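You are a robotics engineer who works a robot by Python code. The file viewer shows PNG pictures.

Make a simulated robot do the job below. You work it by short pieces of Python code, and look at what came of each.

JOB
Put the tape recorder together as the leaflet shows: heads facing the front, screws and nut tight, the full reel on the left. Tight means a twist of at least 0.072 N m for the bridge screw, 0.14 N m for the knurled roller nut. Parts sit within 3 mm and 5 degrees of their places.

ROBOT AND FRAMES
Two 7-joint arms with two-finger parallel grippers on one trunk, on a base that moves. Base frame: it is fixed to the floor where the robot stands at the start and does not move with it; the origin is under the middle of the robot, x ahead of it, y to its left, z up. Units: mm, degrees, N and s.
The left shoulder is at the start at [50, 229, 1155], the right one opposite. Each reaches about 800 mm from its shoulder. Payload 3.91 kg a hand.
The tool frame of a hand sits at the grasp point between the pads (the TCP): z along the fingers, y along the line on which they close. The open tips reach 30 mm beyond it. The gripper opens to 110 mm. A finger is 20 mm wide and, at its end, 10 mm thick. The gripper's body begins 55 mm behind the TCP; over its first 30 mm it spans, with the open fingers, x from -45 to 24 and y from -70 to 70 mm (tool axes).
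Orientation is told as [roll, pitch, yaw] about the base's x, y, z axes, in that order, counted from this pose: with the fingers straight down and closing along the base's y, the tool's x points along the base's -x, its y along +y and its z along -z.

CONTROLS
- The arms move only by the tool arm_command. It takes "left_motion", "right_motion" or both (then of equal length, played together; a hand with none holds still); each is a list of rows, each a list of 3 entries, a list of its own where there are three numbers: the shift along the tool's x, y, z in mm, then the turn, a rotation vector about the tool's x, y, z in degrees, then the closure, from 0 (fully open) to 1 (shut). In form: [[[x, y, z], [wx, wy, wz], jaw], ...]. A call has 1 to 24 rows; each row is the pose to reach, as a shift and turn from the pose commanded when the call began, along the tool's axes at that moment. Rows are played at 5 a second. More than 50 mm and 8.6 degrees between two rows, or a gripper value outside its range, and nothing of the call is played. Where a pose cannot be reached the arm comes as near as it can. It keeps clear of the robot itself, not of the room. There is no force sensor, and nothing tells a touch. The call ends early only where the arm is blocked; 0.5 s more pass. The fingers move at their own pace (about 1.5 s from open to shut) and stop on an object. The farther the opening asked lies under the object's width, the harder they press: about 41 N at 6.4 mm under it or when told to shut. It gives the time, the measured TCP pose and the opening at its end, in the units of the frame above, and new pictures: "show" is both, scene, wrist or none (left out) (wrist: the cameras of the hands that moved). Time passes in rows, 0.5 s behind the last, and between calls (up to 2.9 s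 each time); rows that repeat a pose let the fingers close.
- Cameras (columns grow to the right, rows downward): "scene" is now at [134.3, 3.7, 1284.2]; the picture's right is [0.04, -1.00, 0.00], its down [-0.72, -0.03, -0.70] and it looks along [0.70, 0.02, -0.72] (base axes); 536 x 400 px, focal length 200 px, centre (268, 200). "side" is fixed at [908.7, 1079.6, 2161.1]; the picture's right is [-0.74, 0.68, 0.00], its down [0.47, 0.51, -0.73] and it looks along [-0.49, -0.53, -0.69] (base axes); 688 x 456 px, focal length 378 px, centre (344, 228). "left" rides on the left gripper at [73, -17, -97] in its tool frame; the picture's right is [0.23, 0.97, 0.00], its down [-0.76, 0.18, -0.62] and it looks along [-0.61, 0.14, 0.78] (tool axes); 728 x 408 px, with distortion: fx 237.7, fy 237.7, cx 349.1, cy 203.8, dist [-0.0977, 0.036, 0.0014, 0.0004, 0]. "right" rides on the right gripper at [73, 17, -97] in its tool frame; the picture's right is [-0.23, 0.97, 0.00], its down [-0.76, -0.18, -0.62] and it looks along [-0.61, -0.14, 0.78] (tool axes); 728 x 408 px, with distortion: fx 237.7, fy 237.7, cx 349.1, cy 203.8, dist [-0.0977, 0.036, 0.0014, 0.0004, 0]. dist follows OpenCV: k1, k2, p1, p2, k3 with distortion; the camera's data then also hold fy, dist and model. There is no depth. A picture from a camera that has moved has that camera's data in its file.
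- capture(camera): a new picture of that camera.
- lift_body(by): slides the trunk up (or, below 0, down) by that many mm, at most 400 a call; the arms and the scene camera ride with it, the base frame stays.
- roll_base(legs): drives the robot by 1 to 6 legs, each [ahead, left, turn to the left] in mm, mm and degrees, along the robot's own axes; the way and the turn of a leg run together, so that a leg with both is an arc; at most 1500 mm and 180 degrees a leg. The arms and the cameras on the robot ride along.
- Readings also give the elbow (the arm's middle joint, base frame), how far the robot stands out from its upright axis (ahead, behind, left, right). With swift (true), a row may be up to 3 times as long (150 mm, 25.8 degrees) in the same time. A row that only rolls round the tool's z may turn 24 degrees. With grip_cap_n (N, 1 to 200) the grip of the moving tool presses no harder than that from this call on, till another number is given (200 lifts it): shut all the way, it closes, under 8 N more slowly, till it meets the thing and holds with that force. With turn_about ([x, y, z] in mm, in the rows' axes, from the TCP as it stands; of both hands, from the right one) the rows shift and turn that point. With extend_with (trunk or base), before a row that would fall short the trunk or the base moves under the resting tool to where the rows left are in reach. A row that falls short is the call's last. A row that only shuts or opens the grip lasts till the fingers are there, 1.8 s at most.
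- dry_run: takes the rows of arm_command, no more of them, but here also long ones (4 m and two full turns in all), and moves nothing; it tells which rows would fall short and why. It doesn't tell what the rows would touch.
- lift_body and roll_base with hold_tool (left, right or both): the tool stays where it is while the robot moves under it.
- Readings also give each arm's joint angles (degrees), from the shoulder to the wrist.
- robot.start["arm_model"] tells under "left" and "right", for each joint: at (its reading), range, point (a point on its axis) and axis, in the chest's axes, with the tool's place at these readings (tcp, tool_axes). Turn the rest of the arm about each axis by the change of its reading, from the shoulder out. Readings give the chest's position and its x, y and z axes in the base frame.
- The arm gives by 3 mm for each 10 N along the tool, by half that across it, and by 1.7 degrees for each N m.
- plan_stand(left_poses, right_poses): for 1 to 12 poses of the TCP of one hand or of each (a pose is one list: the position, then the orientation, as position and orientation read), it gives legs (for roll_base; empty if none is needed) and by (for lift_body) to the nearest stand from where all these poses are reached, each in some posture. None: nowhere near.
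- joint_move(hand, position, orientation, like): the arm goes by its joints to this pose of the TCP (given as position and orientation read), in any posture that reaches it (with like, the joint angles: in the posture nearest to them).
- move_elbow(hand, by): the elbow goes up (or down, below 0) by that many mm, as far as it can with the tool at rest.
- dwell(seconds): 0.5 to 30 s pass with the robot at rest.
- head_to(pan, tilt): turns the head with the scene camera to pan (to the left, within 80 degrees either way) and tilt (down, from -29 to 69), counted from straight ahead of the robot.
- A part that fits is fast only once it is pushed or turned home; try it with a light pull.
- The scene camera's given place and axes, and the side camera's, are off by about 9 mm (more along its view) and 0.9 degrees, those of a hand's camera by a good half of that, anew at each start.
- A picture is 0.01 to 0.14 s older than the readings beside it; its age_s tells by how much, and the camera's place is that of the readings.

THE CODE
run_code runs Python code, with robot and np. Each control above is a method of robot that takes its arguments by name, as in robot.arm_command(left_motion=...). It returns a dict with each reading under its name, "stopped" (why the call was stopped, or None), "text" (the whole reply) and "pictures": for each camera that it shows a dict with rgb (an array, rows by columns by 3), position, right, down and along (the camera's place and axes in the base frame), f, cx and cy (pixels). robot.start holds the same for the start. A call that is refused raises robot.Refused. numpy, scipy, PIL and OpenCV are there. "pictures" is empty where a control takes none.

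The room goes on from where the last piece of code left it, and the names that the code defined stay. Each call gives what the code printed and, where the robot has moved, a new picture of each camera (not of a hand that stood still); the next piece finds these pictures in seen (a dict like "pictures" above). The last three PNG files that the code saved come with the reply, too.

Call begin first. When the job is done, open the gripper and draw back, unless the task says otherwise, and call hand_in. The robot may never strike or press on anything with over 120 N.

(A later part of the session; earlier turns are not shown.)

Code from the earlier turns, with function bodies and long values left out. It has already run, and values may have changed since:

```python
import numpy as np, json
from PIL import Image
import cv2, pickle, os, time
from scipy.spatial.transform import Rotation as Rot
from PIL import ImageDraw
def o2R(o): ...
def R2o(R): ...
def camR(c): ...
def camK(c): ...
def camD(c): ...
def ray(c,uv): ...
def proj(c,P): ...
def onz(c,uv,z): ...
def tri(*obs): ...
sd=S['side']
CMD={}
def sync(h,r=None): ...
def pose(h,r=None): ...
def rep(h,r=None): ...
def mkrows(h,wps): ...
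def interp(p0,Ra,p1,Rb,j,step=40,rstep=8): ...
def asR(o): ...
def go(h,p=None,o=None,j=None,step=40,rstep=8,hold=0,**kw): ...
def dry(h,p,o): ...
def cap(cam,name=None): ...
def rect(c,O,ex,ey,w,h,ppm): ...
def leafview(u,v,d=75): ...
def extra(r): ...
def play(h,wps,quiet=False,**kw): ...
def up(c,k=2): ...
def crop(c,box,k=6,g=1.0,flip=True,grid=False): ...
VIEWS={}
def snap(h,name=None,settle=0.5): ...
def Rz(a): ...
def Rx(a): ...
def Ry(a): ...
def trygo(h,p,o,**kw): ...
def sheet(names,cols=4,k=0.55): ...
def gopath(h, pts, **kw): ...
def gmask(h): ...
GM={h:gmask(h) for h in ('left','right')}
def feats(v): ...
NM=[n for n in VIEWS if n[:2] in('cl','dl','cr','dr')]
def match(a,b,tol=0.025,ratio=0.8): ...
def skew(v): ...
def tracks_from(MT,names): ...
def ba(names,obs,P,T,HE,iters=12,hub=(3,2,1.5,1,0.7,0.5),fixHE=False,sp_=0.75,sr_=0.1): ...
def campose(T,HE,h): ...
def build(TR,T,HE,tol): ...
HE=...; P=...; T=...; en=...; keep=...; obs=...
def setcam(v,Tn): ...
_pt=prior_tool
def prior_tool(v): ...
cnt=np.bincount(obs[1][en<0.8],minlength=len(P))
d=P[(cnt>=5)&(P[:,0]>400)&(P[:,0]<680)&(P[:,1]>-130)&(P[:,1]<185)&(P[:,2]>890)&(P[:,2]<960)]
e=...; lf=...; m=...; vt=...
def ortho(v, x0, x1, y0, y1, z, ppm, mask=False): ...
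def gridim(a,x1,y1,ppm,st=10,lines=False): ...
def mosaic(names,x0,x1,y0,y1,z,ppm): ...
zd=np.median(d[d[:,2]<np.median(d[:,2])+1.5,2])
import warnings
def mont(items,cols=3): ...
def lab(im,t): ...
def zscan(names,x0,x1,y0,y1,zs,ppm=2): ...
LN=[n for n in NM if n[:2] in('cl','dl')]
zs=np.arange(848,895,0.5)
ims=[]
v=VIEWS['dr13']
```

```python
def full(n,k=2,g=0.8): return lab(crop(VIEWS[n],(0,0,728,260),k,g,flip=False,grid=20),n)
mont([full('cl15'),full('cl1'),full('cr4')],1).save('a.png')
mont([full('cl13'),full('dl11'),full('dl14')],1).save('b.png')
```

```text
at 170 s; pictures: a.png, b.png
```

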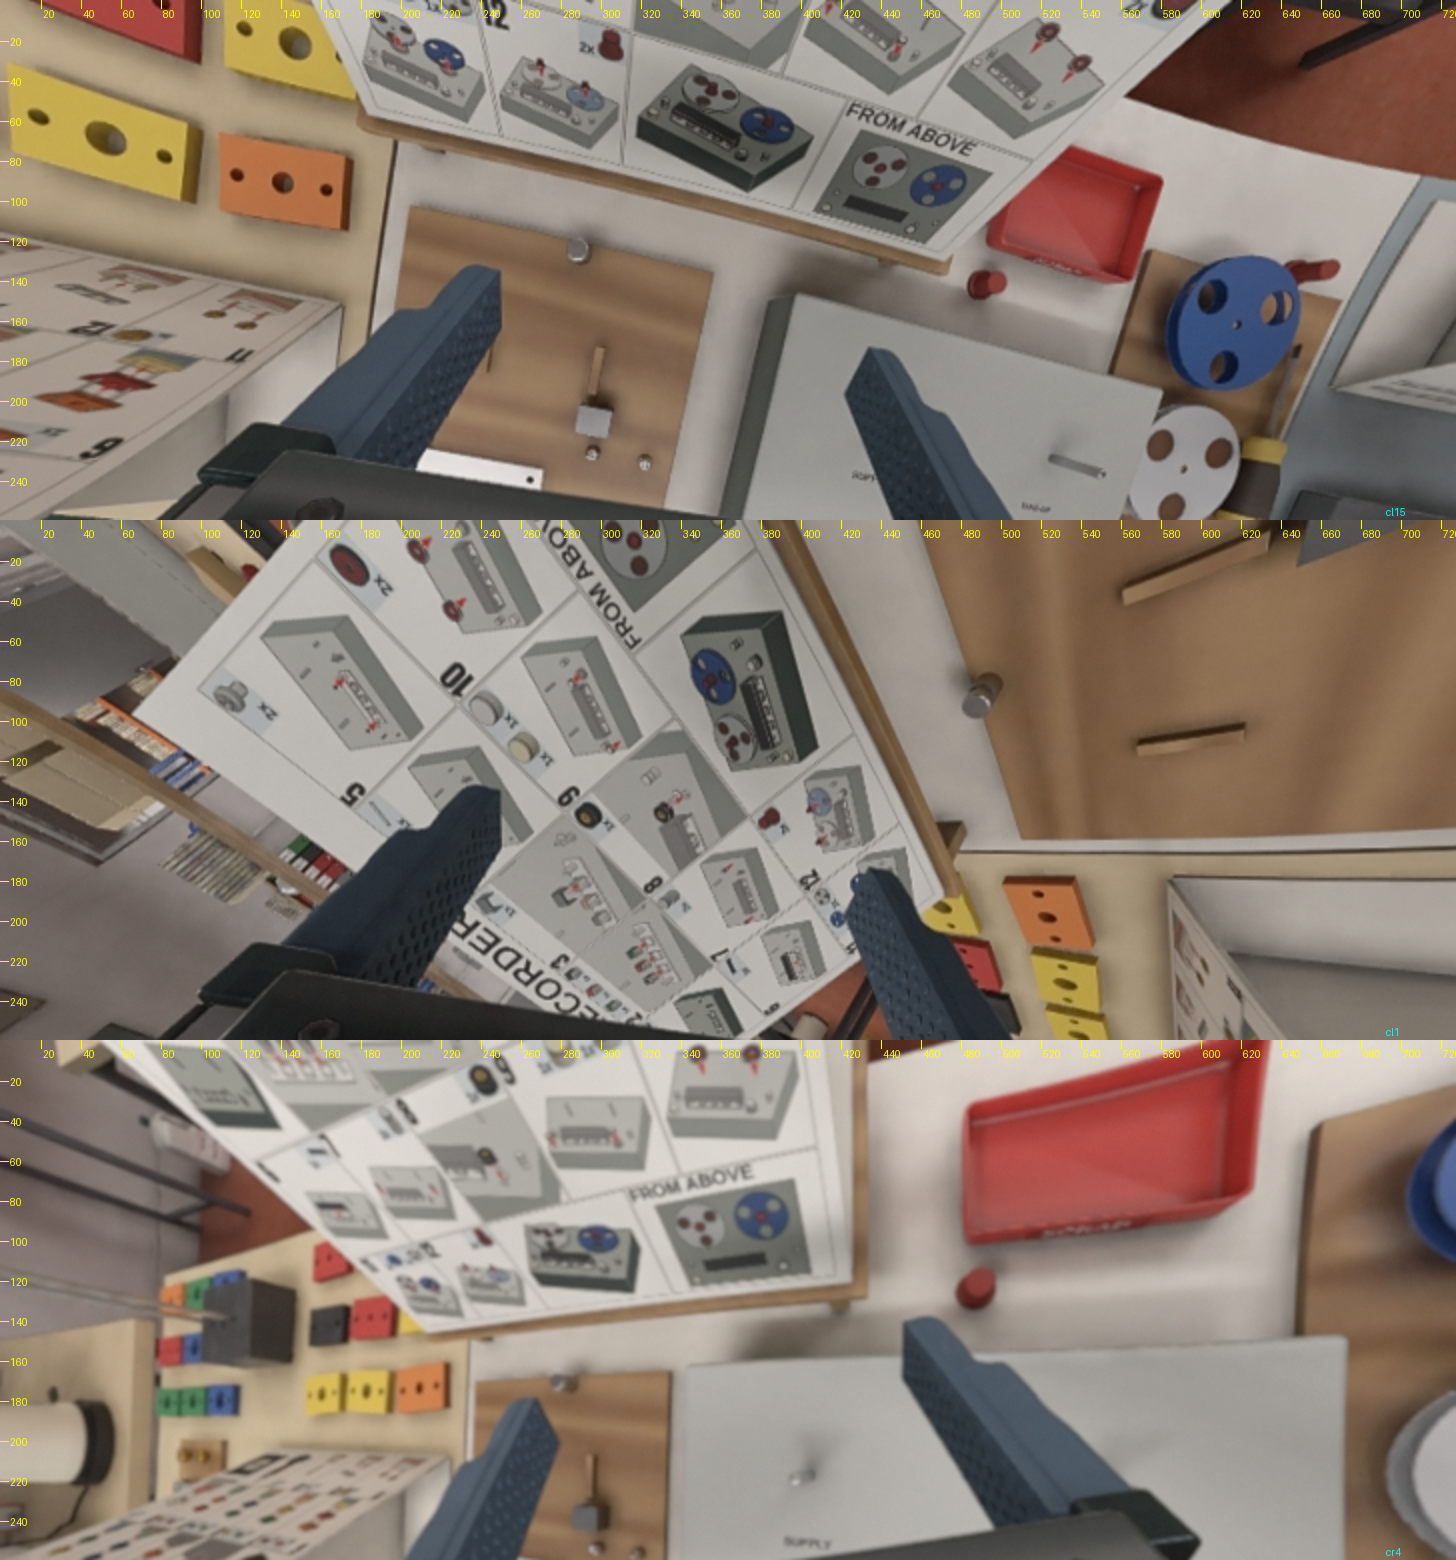

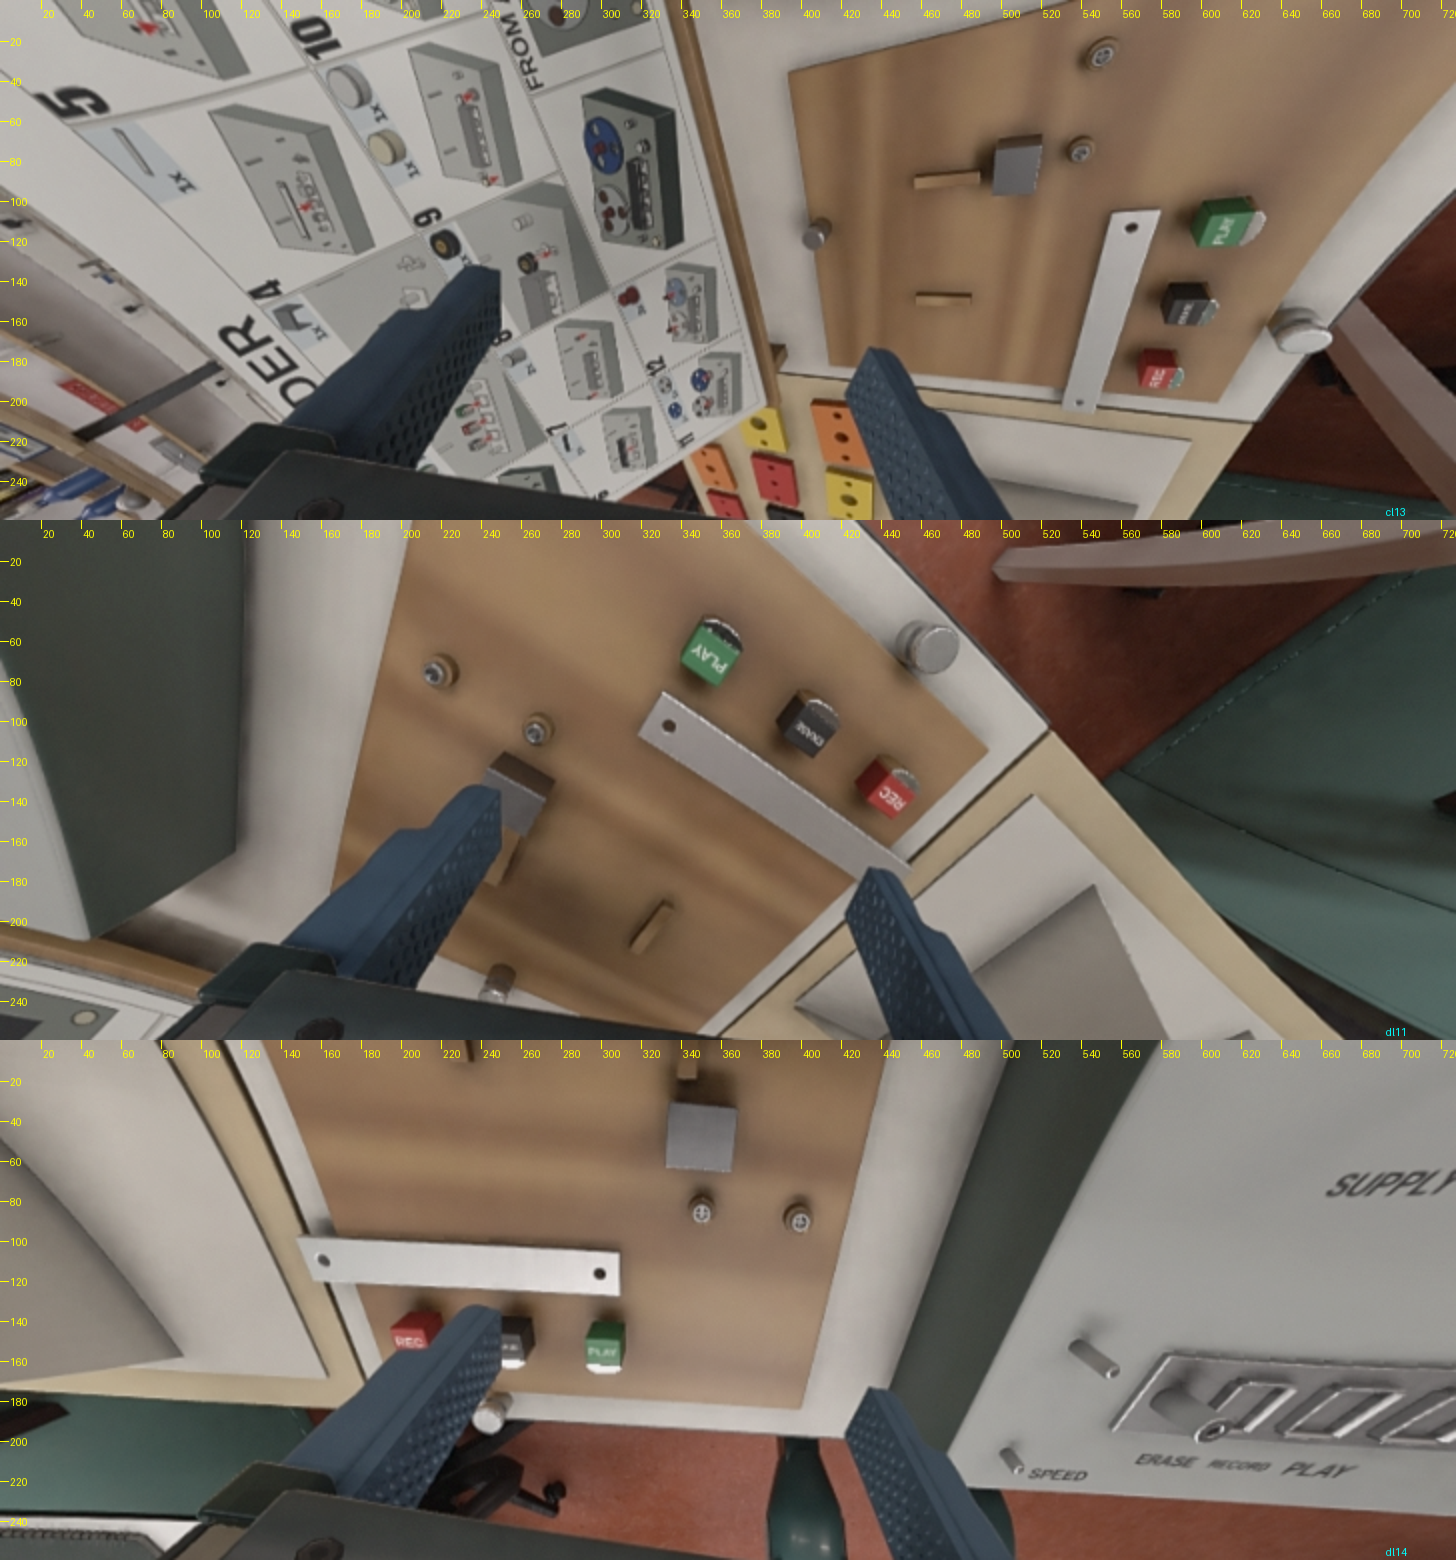

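```python
V=VIEWS
def t3(**kw):
    P_,e=tri(*[(V[k],uv) for k,uv in kw.items()]); return P_,np.round(e,2)
print('sign bottom',t3(cl15=(170,149),cl1=(583.5,177.5),dl11=(396,241)))
print('sign base front',t3(dl11=(516,137),dl14=(163,169)))
o,d=ray(sd,(335,307)); print('sign top',o+d*(527-o[1])/d[1])
print('shelf front right top',t3(cl15=(475.5,129),cr4=(433,128),dr13=(530,47)))
print('shelf front left top',t3(cl15=(178,57),cl1=(477,186),cl13=(388,202)))
print('leaflet BR',t3(cl15=(467,126),cr4=(425.5,120.5),dr13=(535,61)))
print('leaflet BL',t3(cl15=(184.5,55),cl1=(471,188.5),cl13=(382,201.5)))
print('board BR',t3(cl15=(355.5,135),cl13=(393,36),cr4=(334,165.5)))
print('board FL',t3(cl13=(608,200),dl11=(493,114.5)))
print('table corner',t3(cl13=(627,210),dl11=(524,104)))

# map with descriptors
good=np.zeros(len(P),bool); DES=[];DID=[]
oi=0
for k,tr in enumerate(keep):
    e=en[oi:oi+len(tr)]; oi+=len(tr)
    if (e<0.9).sum()>=3:
        good[k]=True
        for (n,i),ee in zip(tr,e):
            if ee<0.9: DES.append(V[n]['des'][i]); DID.append(k)
DES=np.array(DES);DID=np.array(DID); print(DES.shape,good.sum())
MAP=dict(P=P.copy(),DES=DES,DID=DID,good=good)
# deck label templates
ZD=933.1
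LBL={'supply':(540.5,102.5,7,19),'takeup':(537.5,-53.5,6,18),'speed':(416.3,134.7,7,19),'erase':(428.3,84.5,6,18),'record':(427.5,46.5,6,17),'play':(426.8,8.7,7,17)}
TPL={}
def hp(a):
    g=a.astype(np.float32).mean(2); return g
for k,(x,y,hx,hy) in LBL.items():
    for sgn,nm in ((-1,'a'),(1,'b')):
        yc=y+sgn*hy/2; TPL[k+nm]=(x,yc,hx,hy/2,hp(mosaic([f'dl{i}' for i in range(10)],x-hx,x+hx,yc-hy/2,yc+hy/2,ZD,4)))
def label_obs(v,srch=4):
    out=[]
    for k,(x,y,hx,hy,t) in TPL.items():
        uv=proj(v,[x,y,ZD]); q=camR(v)@(np.array([x,y,ZD])-v['position'])
        if q[2]<30 or not(12<uv[0]<716 and 8<uv[1]<300): continue
        a=hp(rect(v,[x+hx+srch,y+hy+srch,ZD],[0,-1,0],[-1,0,0],2*hy+2*srch,2*hx+2*srch,4))
        r=cv2.matchTemplate(a,t,cv2.TM_CCOEFF_NORMED); i,j=np.unravel_index(r.argmax(),r.shape)
        if r[i,j]<0.85 or i in(0,r.shape[0]-1) or j in (0,r.shape[1]-1): continue
        di=(r[i-1,j]-r[i+1,j])/2/(r[i-1,j]-2*r[i,j]+r[i+1,j]); dj=(r[i,j-1]-r[i,j+1])/2/(r[i,j-1]-2*r[i,j]+r[i,j+1])
        out.append((np.array([x,y,ZD]),proj(v,[x+srch-(i+di)/4,y+srch-(j+dj)/4,ZD]),k))
    return out
BODY={}
for h,poly in {'left':[(0,408),(0,350),(60,268),(135,218),(548,275),(575,345),(620,408)],'right':[(100,408),(138,345),(170,280),(560,230),(642,315),(728,385),(728,408)]}.items():
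    m=np.full((408,728),255,np.uint8); cv2.fillPoly(m,[np.array(poly)],0); BODY[h]=m
def feats2(v):
    old=GM[v['hand']]; 
    if v['open']<105: GM[v['hand']]=BODY[v['hand']]
    try: feats(v)
    finally: GM[v['hand']]=old
from scipy.spatial import cKDTree
MOVED=[]   # boxes of things that have been moved: their map points are dropped
def localize(v,pri=None,sp_=0.7,sr_=0.1,verbose=True):
    h=v['hand']; pri=pri or prior_tool(v); setcam(v,pri)
    if 'kp' not in v: feats2(v)
    Pm=MAP['P']; Q=(Pm-v['position'])@camR(v).T
    vis=MAP['good']&(Q[:,2]>40)&(np.abs(Q[:,0])<1.9*Q[:,2])&(np.abs(Q[:,1])<1.1*Q[:,2])
    for b in MOVED: vis&=~np.all((Pm>b[0])&(Pm<b[1]),1)
    idx=np.where(vis)[0]; uv=proj(v,Pm[idx]); tree=cKDTree(v['kp']); X=[];U=[];Wt=[]
    order=np.argsort(MAP['DID'],kind='stable'); st=np.searchsorted(MAP['DID'][order],np.arange(len(Pm)+1))
    for k,u,c in zip(idx,uv,tree.query_ball_point(uv,5)):
        if not c: continue
        D=np.sqrt(np.maximum(2-2*v['des'][c]@MAP['DES'][order[st[k]:st[k+1]]].T,0)).min(1); j=D.argmin()
        if D[j]<0.38: X.append(Pm[k]);U.append(v['kp'][c[j]]);Wt.append(1/0.6)
    nf=len(X); lo=label_obs(v)
    for x,u,k in lo: X.append(x);U.append(u);Wt.append(1/0.2)
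    if len(X)==0:
        if verbose: print('no features')
        return v
    X=np.array(X);U=np.array(U);Wt=np.array(Wt); x=np.zeros(6)
    def res(x):
        setcam(v,(pri[0]+x[:3],Rot.from_rotvec(x[3:],degrees=True).as_matrix()@pri[1])); return proj(v,X)-U
    Wp=np.diag(np.r_[[1/sp_**2]*3,[1/sr_**2]*3])
    for k in (3,2,1,0.7,0.5,0.5):
        r=res(x); J=np.stack([(res(x+np.eye(6)[i]*1e-2)-r)/1e-2 for i in range(6)],-1)
        e=np.linalg.norm(r,axis=1); w=Wt**2/(1+(e/k)**2)
        H=np.einsum('n,nij,nik->jk',w,J,J)+Wp; x=x-np.linalg.solve(H,np.einsum('n,nij,ni->j',w,J,r)+Wp@x)
    e=np.linalg.norm(res(x),axis=1); v['sd']=np.sqrt(np.diag(np.linalg.inv(H)))
    if verbose: print(f"{v['name']}: {nf} feats ({(e[:nf]<0.8).sum()} ok), {len(lo)} labels {np.round(e[nf:],1)}; tcp {v['T'][0]} o {R2o(v['T'][1])} d={x} sd={v['sd'][:3]} vs cmd {v['T'][0]-v['cp']}")
    return v
for n in ['dl1','dl6','dl14','dr1','dr5']:
    v=dict(V[n]); localize(v); print('   diff to BA',v['T'][0]-V[n]['T'][0])
```

```text
sign bottom (array([595.16, 541.1 , 846.76]), array([1.16, 1.34, 1.26]))
sign base front (array([400.55, 538.5 , 853.76]), array([0.5, 0.5]))
sign top [ 441.32  527.   1117.51]
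shelf front right top (array([711.5 ,  67.32, 909.49]), array([8.45, 5.28, 3.29]))
shelf front left top (array([725.89, 514.99, 896.62]), array([0.56, 1.2 , 1.73]))
leaflet BR (array([718.69,  79.79, 910.77]), array([2.95, 3.67, 2.19]))
leaflet BL (array([722.75, 493.63, 919.75]), array([1.06, 1.57, 0.94]))
board BR (array([675.  , 243.38, 855.84]), array([1.52, 1.32, 1.68]))
board FL (array([400.28, 494.82, 857.19]), array([0.16, 0.16]))
table corner (array([375.52, 516.15, 850.35]), array([0.52, 0.52]))
(22917, 128) 3607
dl1: 147 feats (139 ok), 8 labels [0.  0.  0.1 0.  0.  0.  0.  0.1]; tcp [ 472.62   28.3  1040.07] o [  -0.17   -0.18 -179.93] d=[-0.03 -0.86  0.27  0.01  0.04  0.08] sd=[0.13 0.1  0.09] vs cmd [ 2.62 -1.7   0.07]
   diff to BA [-0.01  0.04 -0.01]
dl6: 260 feats (235 ok), 6 labels [0.1 0.  0.  0.1 0.1 0. ]; tcp [ 521.45   28.68 1031.07] o [ 0.19 -0.22  0.06] d=[-0.44 -0.13 -0.04 -0.03 -0.07 -0.07] sd=[0.06 0.06 0.08] vs cmd [ 1.45 -1.32  1.07]
   diff to BA [-0.02  0.02  0.02]
dl14: 42 feats (33 ok), 9 labels [0.2 0.  0.1 0.1 0.  0.1 0.1 0.1 0.2]; tcp [ 480.95  318.04 1001.69] o [ -0.32   0.03 170.1 ] d=[-0.41  0.07 -0.58 -0.01 -0.03 -0.03] sd=[0.15 0.16 0.15] vs cmd [ 0.95 -1.96  1.69]
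   diff to BA [ 0.05 -0.12  0.06]
dr1: 184 feats (156 ok), 10 labels [0.1 0.1 0.1 0.2 0.1 0.  0.  0.1 0.1 0.1]; tcp [ 479.07  -28.12 1031.15] o [ 0.11  0.13 10.11] d=[ 0.35 -0.11 -0.11 -0.    0.05 -0.04] sd=[0.05 0.06 0.09] vs cmd [-0.93  1.88  1.15]
   diff to BA [-0.08  0.1  -0.27]
dr5: 106 feats (93 ok), 9 labels [0.1 0.1 0.1 0.1 0.  0.  0.  0.1 0.1]; tcp [ 469.67   20.27 1039.11] o [  -0.06    0.05 -179.8 ] d=[ 0.08 -0.79 -0.1  -0.01  0.04 -0.05] sd=[0.09 0.08 0.1 ] vs cmd [-0.33  0.27 -0.89]
   diff to BA [ 0.    0.01 -0.  ]
at 170 s; pictures: none, as the robot has not moved
```

```python
go('right',[520,-250,1100],[0,0,0],quiet=True); go('right',[380,-330,1100],[0,0,-30],quiet=True)
def look(h,name=None,settle=0.5,verbose=True):
    v=snap(h,name,settle); return localize(v,verbose=verbose)
def fix(h,v):
    # re-base the tracked command on the localised pose (free air only)
    CMD[h]=[v['T'][0].copy(),v['T'][1].copy()]
go('left',[470,200,1060],[0,0,0],quiet=True)
go('left',[480,70,1012],[0,0,0],quiet=True); v=look('left','p0'); fix('left',v)
go('left',[480,-30,1012],[0,0,0],quiet=True); look('left','p1')
go('left',[463,0,1012],[0,0,90],quiet=True); look('left','p2')
go('left',[463,110,1012],[0,0,90],quiet=True); look('left','p3')
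go('left',[445,70,1012],[0,0,180],quiet=True); look('left','p4')
go('left',[445,-10,1012],[0,0,180],quiet=True); look('left','p5')
def zoom(v,Pc,half=(40,30),k=8,g=0.8,flip=False,grid=10):
    if isinstance(v,str): v=V[v]
    uv=proj(v,Pc); x=int(np.clip(uv[0],half[0],v['rgb'].shape[1]-half[0])); y=int(np.clip(uv[1],half[1],v['rgb'].shape[0]-half[1]))
    return lab(crop(v,(x-half[0],y-half[1],x+half[0],y+half[1]),k,g,flip,grid),v.get('name',''))
mont([zoom('p0',[463,46,940],(160,50),5,flip=True),zoom('p4',[463,46,940],(160,50),5)],1).save('a.png')
mont([zoom('p1',[445,-70,945],(80,50),8,flip=True),zoom('p2',[445,-70,945],(80,50),8),zoom('p5',[445,-70,945],(80,50),8),zoom('p2',[463,-10,945],(80,50),8)],2).save('b.png')
```

```text
p0: 191 feats (162 ok), 9 labels [0.1 0.  0.1 0.  0.1 0.1 0.1 0.1 0.1]; tcp [ 482.92   68.64 1013.26] o [ 0.05 -0.03  0.  ] d=[ 0.54  0.18 -0.07 -0.04 -0.01  0.02] sd=[0.08 0.06 0.11] vs cmd [ 2.92 -1.36  1.26]
p1: 185 feats (155 ok), 8 labels [0.  0.1 0.  0.1 0.  0.1 0.1 0. ]; tcp [ 477.47  -29.38 1010.23] o [ 0.03 -0.03 -0.01] d=[ 0.15 -0.12 -0.18 -0.1  -0.    0.05] sd=[0.07 0.08 0.17] vs cmd [-2.53  0.62 -1.77]
p2: 121 feats (105 ok), 10 labels [0.1 0.2 0.2 0.1 0.1 0.  0.  0.1 0.1 0. ]; tcp [ 462.68    0.08 1011.22] o [-0.06 -0.1  90.22] d=[-0.06 -0.14  0.38 -0.09  0.06  0.03] sd=[0.09 0.1  0.11] vs cmd [-0.32  0.08 -0.78]
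p3: 123 feats (97 ok), 8 labels [0.1 0.1 0.1 0.1 0.1 0.  0.  0.1]; tcp [ 460.15  108.41 1010.49] o [-0.06 -0.15 90.15] d=[-0.41 -0.36  0.9   0.1   0.07 -0.03] sd=[0.09 0.09 0.11] vs cmd [-2.85 -1.59 -1.51]
p4: 106 feats (90 ok), 9 labels [0.  0.  0.  0.1 0.1 0.1 0.1 0.1 0.1]; tcp [ 444.05   70.29 1011.43] o [ -0.12  -0.22 179.95] d=[ 0.41  0.07  1.04  0.   -0.    0.01] sd=[0.14 0.09 0.11] vs cmd [-0.95  0.29 -0.57]
p5: 79 feats (64 ok), 6 labels [0.  0.1 0.1 0.  0.  0.1]; tcp [ 444.95  -10.14 1011.52] o [ -0.13  -0.14 179.93] d=[ 0.03 -0.3   0.57 -0.    0.02 -0.05] sd=[0.15 0.11 0.13] vs cmd [-0.05 -0.14 -0.48]
at 188 s; pictures: scene, right, left, side, a.png
```

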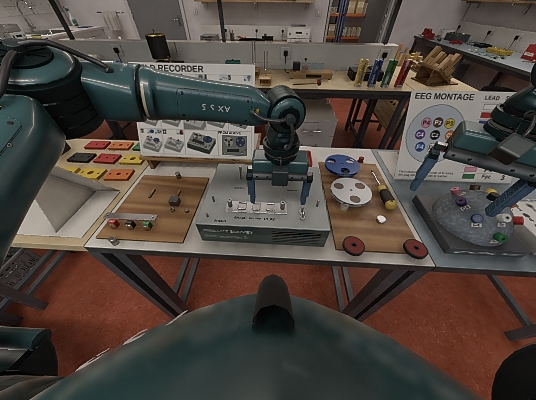

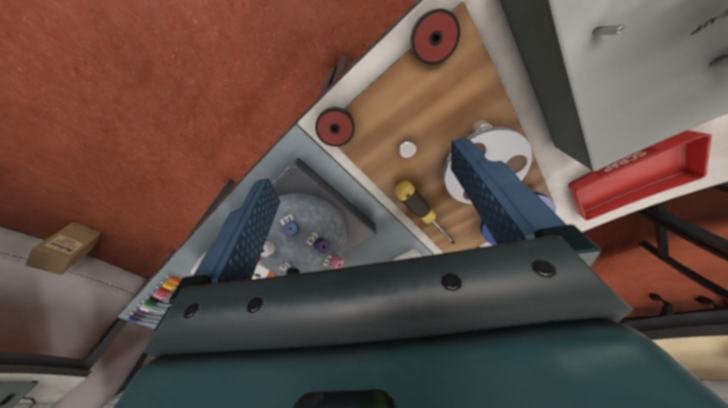

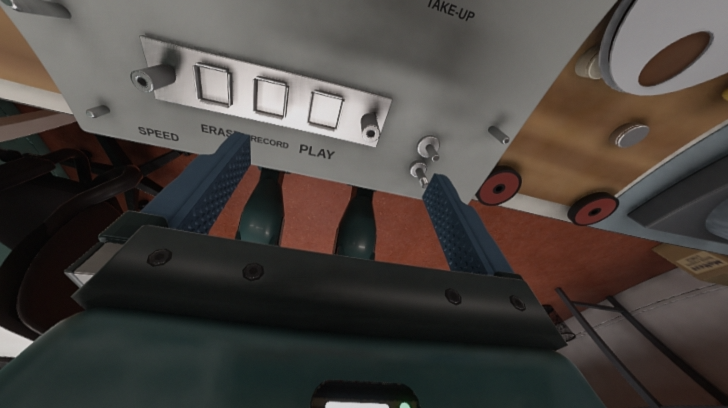

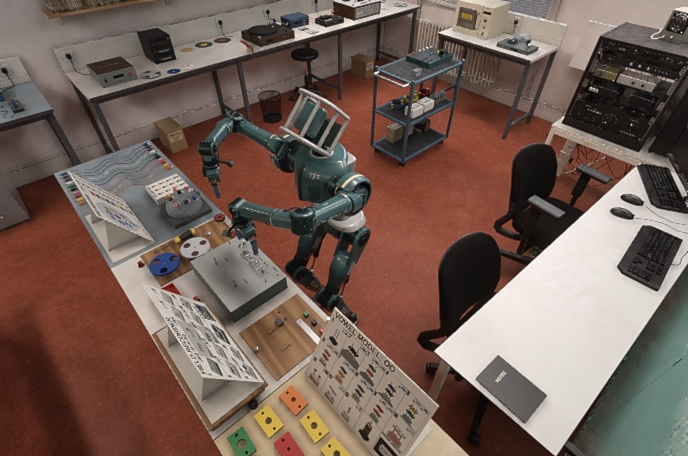

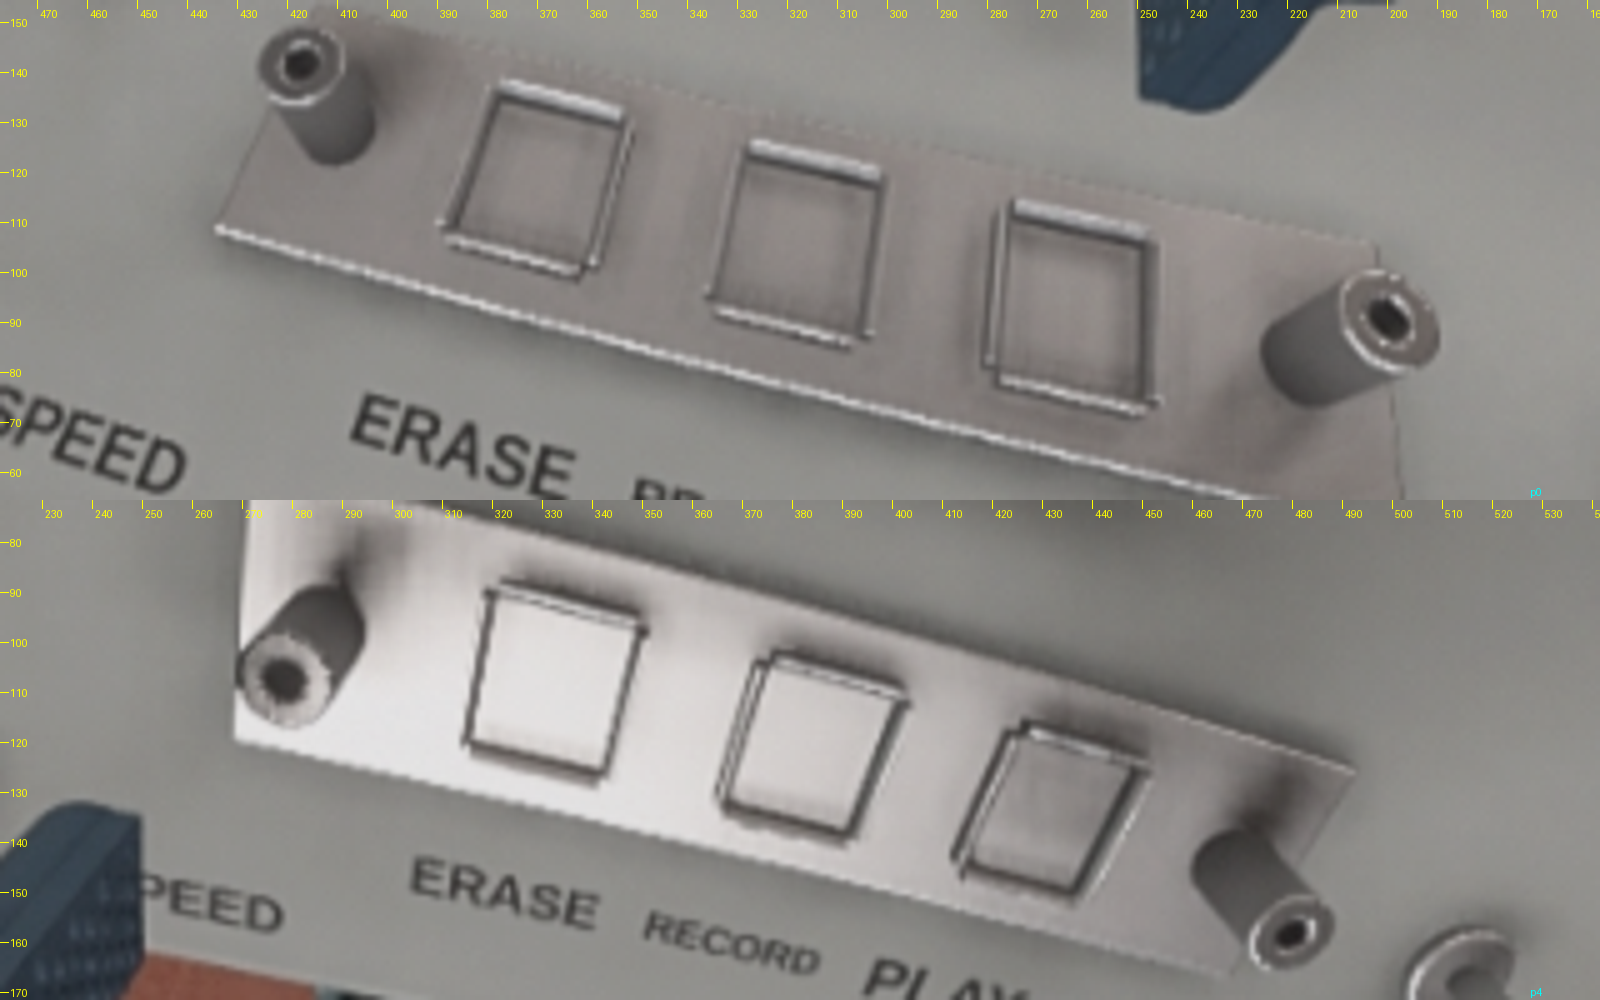

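```python
PN=['p0','p1','p2','p3','p4','p5']
def hole_center(v,Pc,rad,dark=True,ppm=12):
    a=rect(v,[Pc[0]+rad,Pc[1]+rad,Pc[2]],[0,-1,0],[-1,0,0],2*rad,2*rad,ppm).astype(float).mean(2)
    if not dark: a=-a
    yy,xx=np.mgrid[:a.shape[0],:a.shape[1]]; rr=np.hypot(yy-rad*ppm,xx-rad*ppm)/ppm
    lo=np.percentile(a[rr<rad],5); hi=np.median(a[(rr<rad)&(rr>rad*0.8)]); w=np.clip(((lo+hi)/2-a)/(hi-lo)*2+0.5,0,1)*(rr<rad)
    cy,cx=(w*yy).sum()/w.sum(),(w*xx).sum()/w.sum()
    return np.array([Pc[0]+rad-cy/ppm,Pc[1]+rad-cx/ppm,Pc[2]]),2*np.sqrt(w.sum()/np.pi)/ppm
pl,_=t3(p0=(419.5,141.5),p4=(278.5,107.5)); pr,_=t3(p0=(201.5,91),p4=(479.5,158)); print(pl,pr)
POST={}
for nm,p0_ in (('L',pl),('R',pr)):
    for it in range(2):
        ob=[]
        for n in PN+['dl1','dl3','dl4','dl6','dl8','dl9']:
            uv=proj(V[n],p0_)
            if not(10<uv[0]<718 and 10<uv[1]<300 and GM['left'][int(uv[1]),int(uv[0])]): continue
            c,dm=hole_center(V[n],p0_,4.2); ob.append((V[n],proj(V[n],c)))
        p0_,e=tri(*ob); ob=[o for o,ee in zip(ob,e) if ee<max(0.4,2*np.median(e))]; p0_,e=tri(*ob)
    print(nm,p0_,np.round(e,2),dm); POST[nm]=p0_
print('yaw',np.degrees(np.arctan2(-(POST['L']-POST['R'])[0],(POST['L']-POST['R'])[1])),np.linalg.norm(POST['L']-POST['R']))
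print('plate',zscan(PN,440,452,120,134,np.arange(931,942,.25),5),zscan(PN,436,448,-42,-28,np.arange(931,942,.25),5))
print('walls',zscan(PN,446,480,32,62,np.arange(931,946,.25),5))
mont([lab(gridim(ortho(V[n],440,486,-10,100,940,12),486,100,12,5),n) for n in ('p0','p4')],1).save('a.png')
mont([lab(gridim(ortho(V[n],440,486,-10,100,940,12),486,100,12,5),n) for n in ('p2','p3')],1).save('b.png')
```

```text
[464.33 116.21 960.14] [462.36 -23.63 960.26]
L [464.52 115.51 960.25] [0.08 0.14 0.13 0.24 0.05 0.16 0.22 0.1  0.06 0.16 0.09] 4.339532537860014
R [462.04 -24.16 960.43] [0.08 0.13 0.22 0.12 0.15 0.06 0.17 0.16 0.09 0.07 0.15] 4.163268605965316
yaw -1.0188070259884774 139.69321022453397
plate (np.float64(936.0), np.float32(0.63598937), 5) (np.float64(936.25), np.float32(0.80693984), 4)
walls (np.float64(941.5), np.float32(0.38838595), 5)
at 188 s; pictures: a.png, b.png
```

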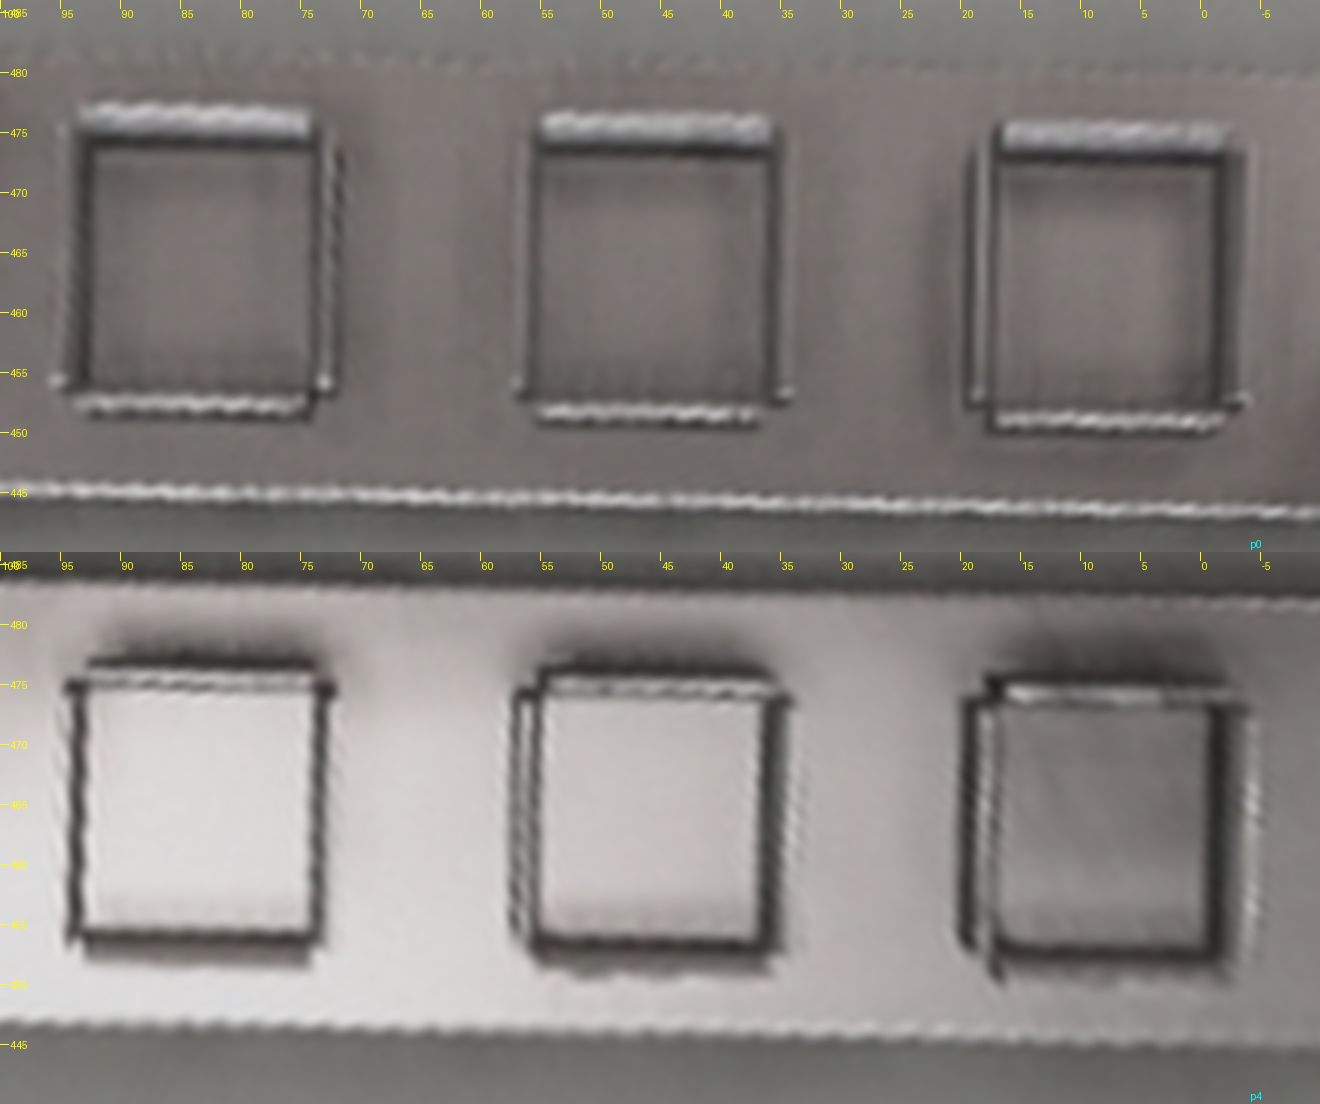

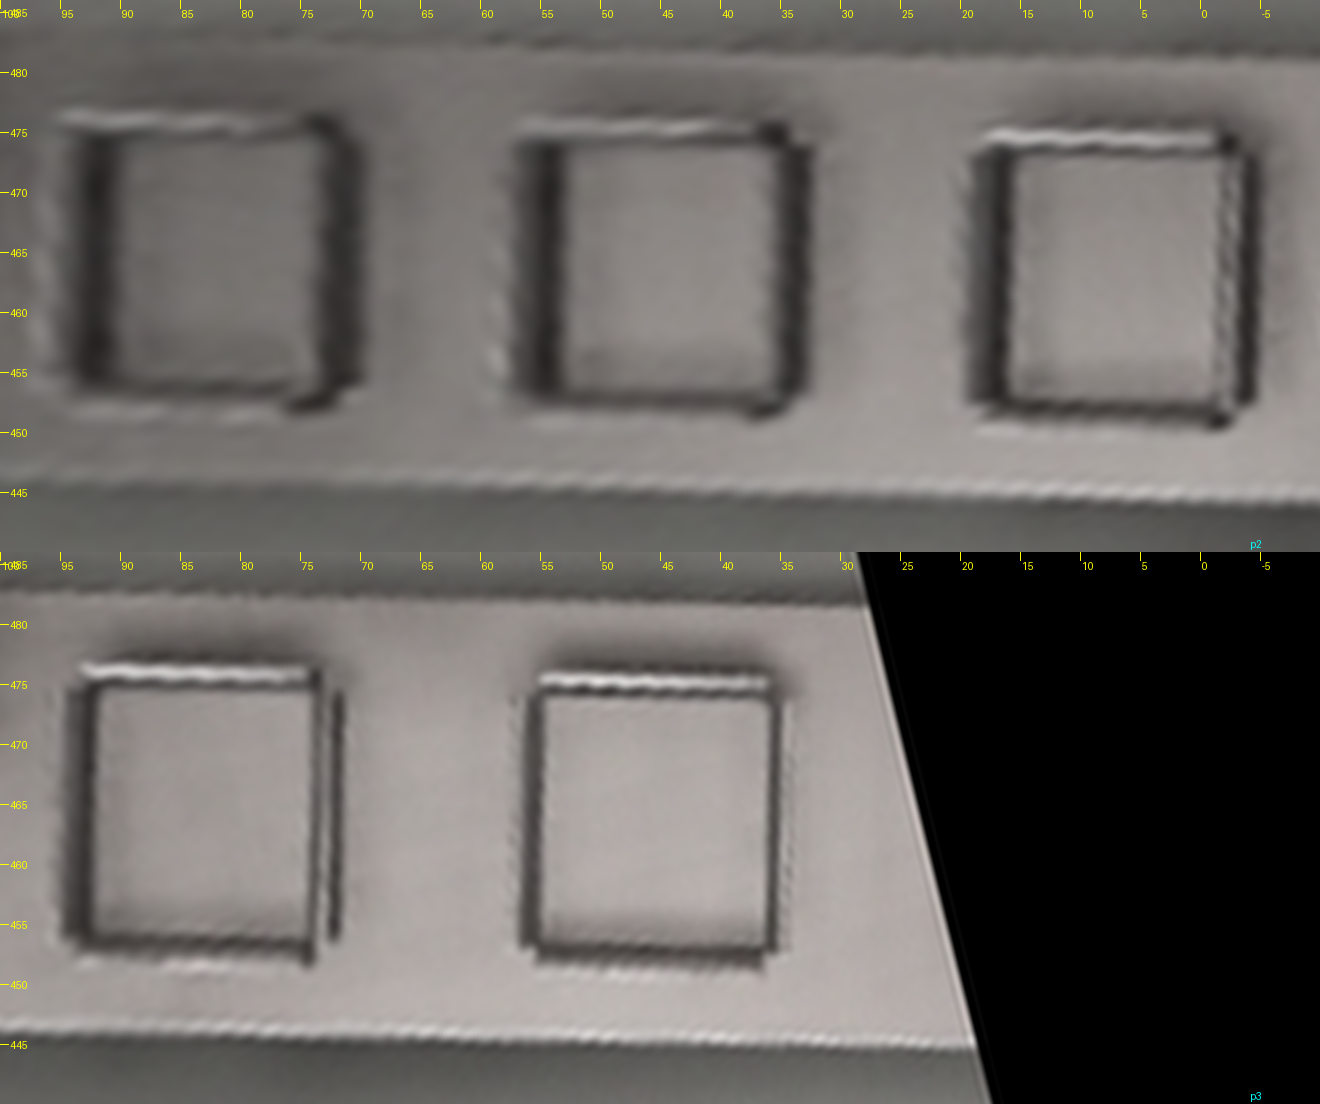

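```python
DY=-1.02
DC=np.array([463.3,45.67,0])
def deck(dx,dy,z): return DC+Rz(DY)@np.array([dx,dy,0.])+[0,0,z]
go('left',[445,200,1020],[0,0,179],quiet=True)
go('left',[430,410,1000],[0,0,179],quiet=True)
go('left',[425,410,955],[0,0,179],quiet=True); look('left','h0')
go('left',[490,310,955],[0,0,179],quiet=True); look('left','h1')
go('left',[500,315,975],[0,0,90],quiet=True); look('left','h2')
go('left',[450,400,955],[0,0,90],quiet=True); look('left','h3')
go('left',[520,330,955],[0,0,15],quiet=True); look('left','h4')
HN=['h0','h1','h2','h3','h4','dl10','dl11','dl12','dl14']
for nm,b in {'green':(430,448,350,372),'black':(430,448,400,420),'red':(430,448,450,472),'shield':(522,552,303,336),'screw1':(501,511,309,319),'screw2':(500,510,265,275),'bridge':(468,482,354,368)}.items():
    print(nm,zscan(HN,*b,np.arange(855,890,.25),4))
mont([lab(gridim(ortho(V[n],420,455,342,478,880,10),455,478,10,5),n) for n in ('h0','h3','dl11')],1).save('a.png')
mont([zoom(n,[525,305,868],(65,50),6) for n in ('h1','h2','h4','h3')],2).save('b.png')
```

```text
h0: 13 feats (7 ok), 1 labels [0.]; tcp [422.72 409.85 954.69] o [  0.02  -0.08 179.38] d=[-0.08 -0.29  0.56 -0.04 -0.04 -0.04] sd=[0.23 0.29 0.29] vs cmd [-2.28 -0.15 -0.31]
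h1: 25 feats (18 ok), 4 labels [0.1 0.2 0.1 0.1]; tcp [488.44 307.91 953.16] o [  0.    -0.09 178.92] d=[ 0.21 -0.84  0.15 -0.02  0.03  0.  ] sd=[0.15 0.21 0.15] vs cmd [-1.56 -2.09 -1.84]
h2: 35 feats (27 ok), 0 labels []; tcp [498.86 314.12 974.88] o [-0.1  -0.12 90.  ] d=[ 0.63  0.04 -0.17 -0.01 -0.02 -0.06] sd=[0.19 0.29 0.38] vs cmd [-1.14 -0.88 -0.12]
h3: 34 feats (24 ok), 0 labels []; tcp [447.17 398.05 953.72] o [-0.07 -0.11 90.01] d=[ 0.47 -0.22  0.62  0.04  0.01 -0.04] sd=[0.16 0.2  0.36] vs cmd [-2.83 -1.95 -1.28]
h4: 26 feats (20 ok), 0 labels []; tcp [518.35 329.19 954.1 ] o [ 0.18  0.19 15.23] d=[ 0.78 -0.03  0.62  0.04 -0.01  0.04] sd=[0.2  0.26 0.4 ] vs cmd [-1.65 -0.81 -0.9 ]
green (np.float64(879.75), np.float32(0.6827439), 9)
black (np.float64(879.75), np.float32(0.7528483), 7)
red (np.float64(879.75), np.float32(0.74883527), 6)
shield (np.float64(880.0), np.float32(0.5850623), 6)
screw1 (np.float64(869.25), np.float32(0.5045979), 8)
screw2 (np.float64(869.25), np.float32(0.5584444), 8)
bridge (np.float64(862.25), np.float32(0.914505), 8)
at 202 s; pictures: scene, left, side, a.png, b.png
```

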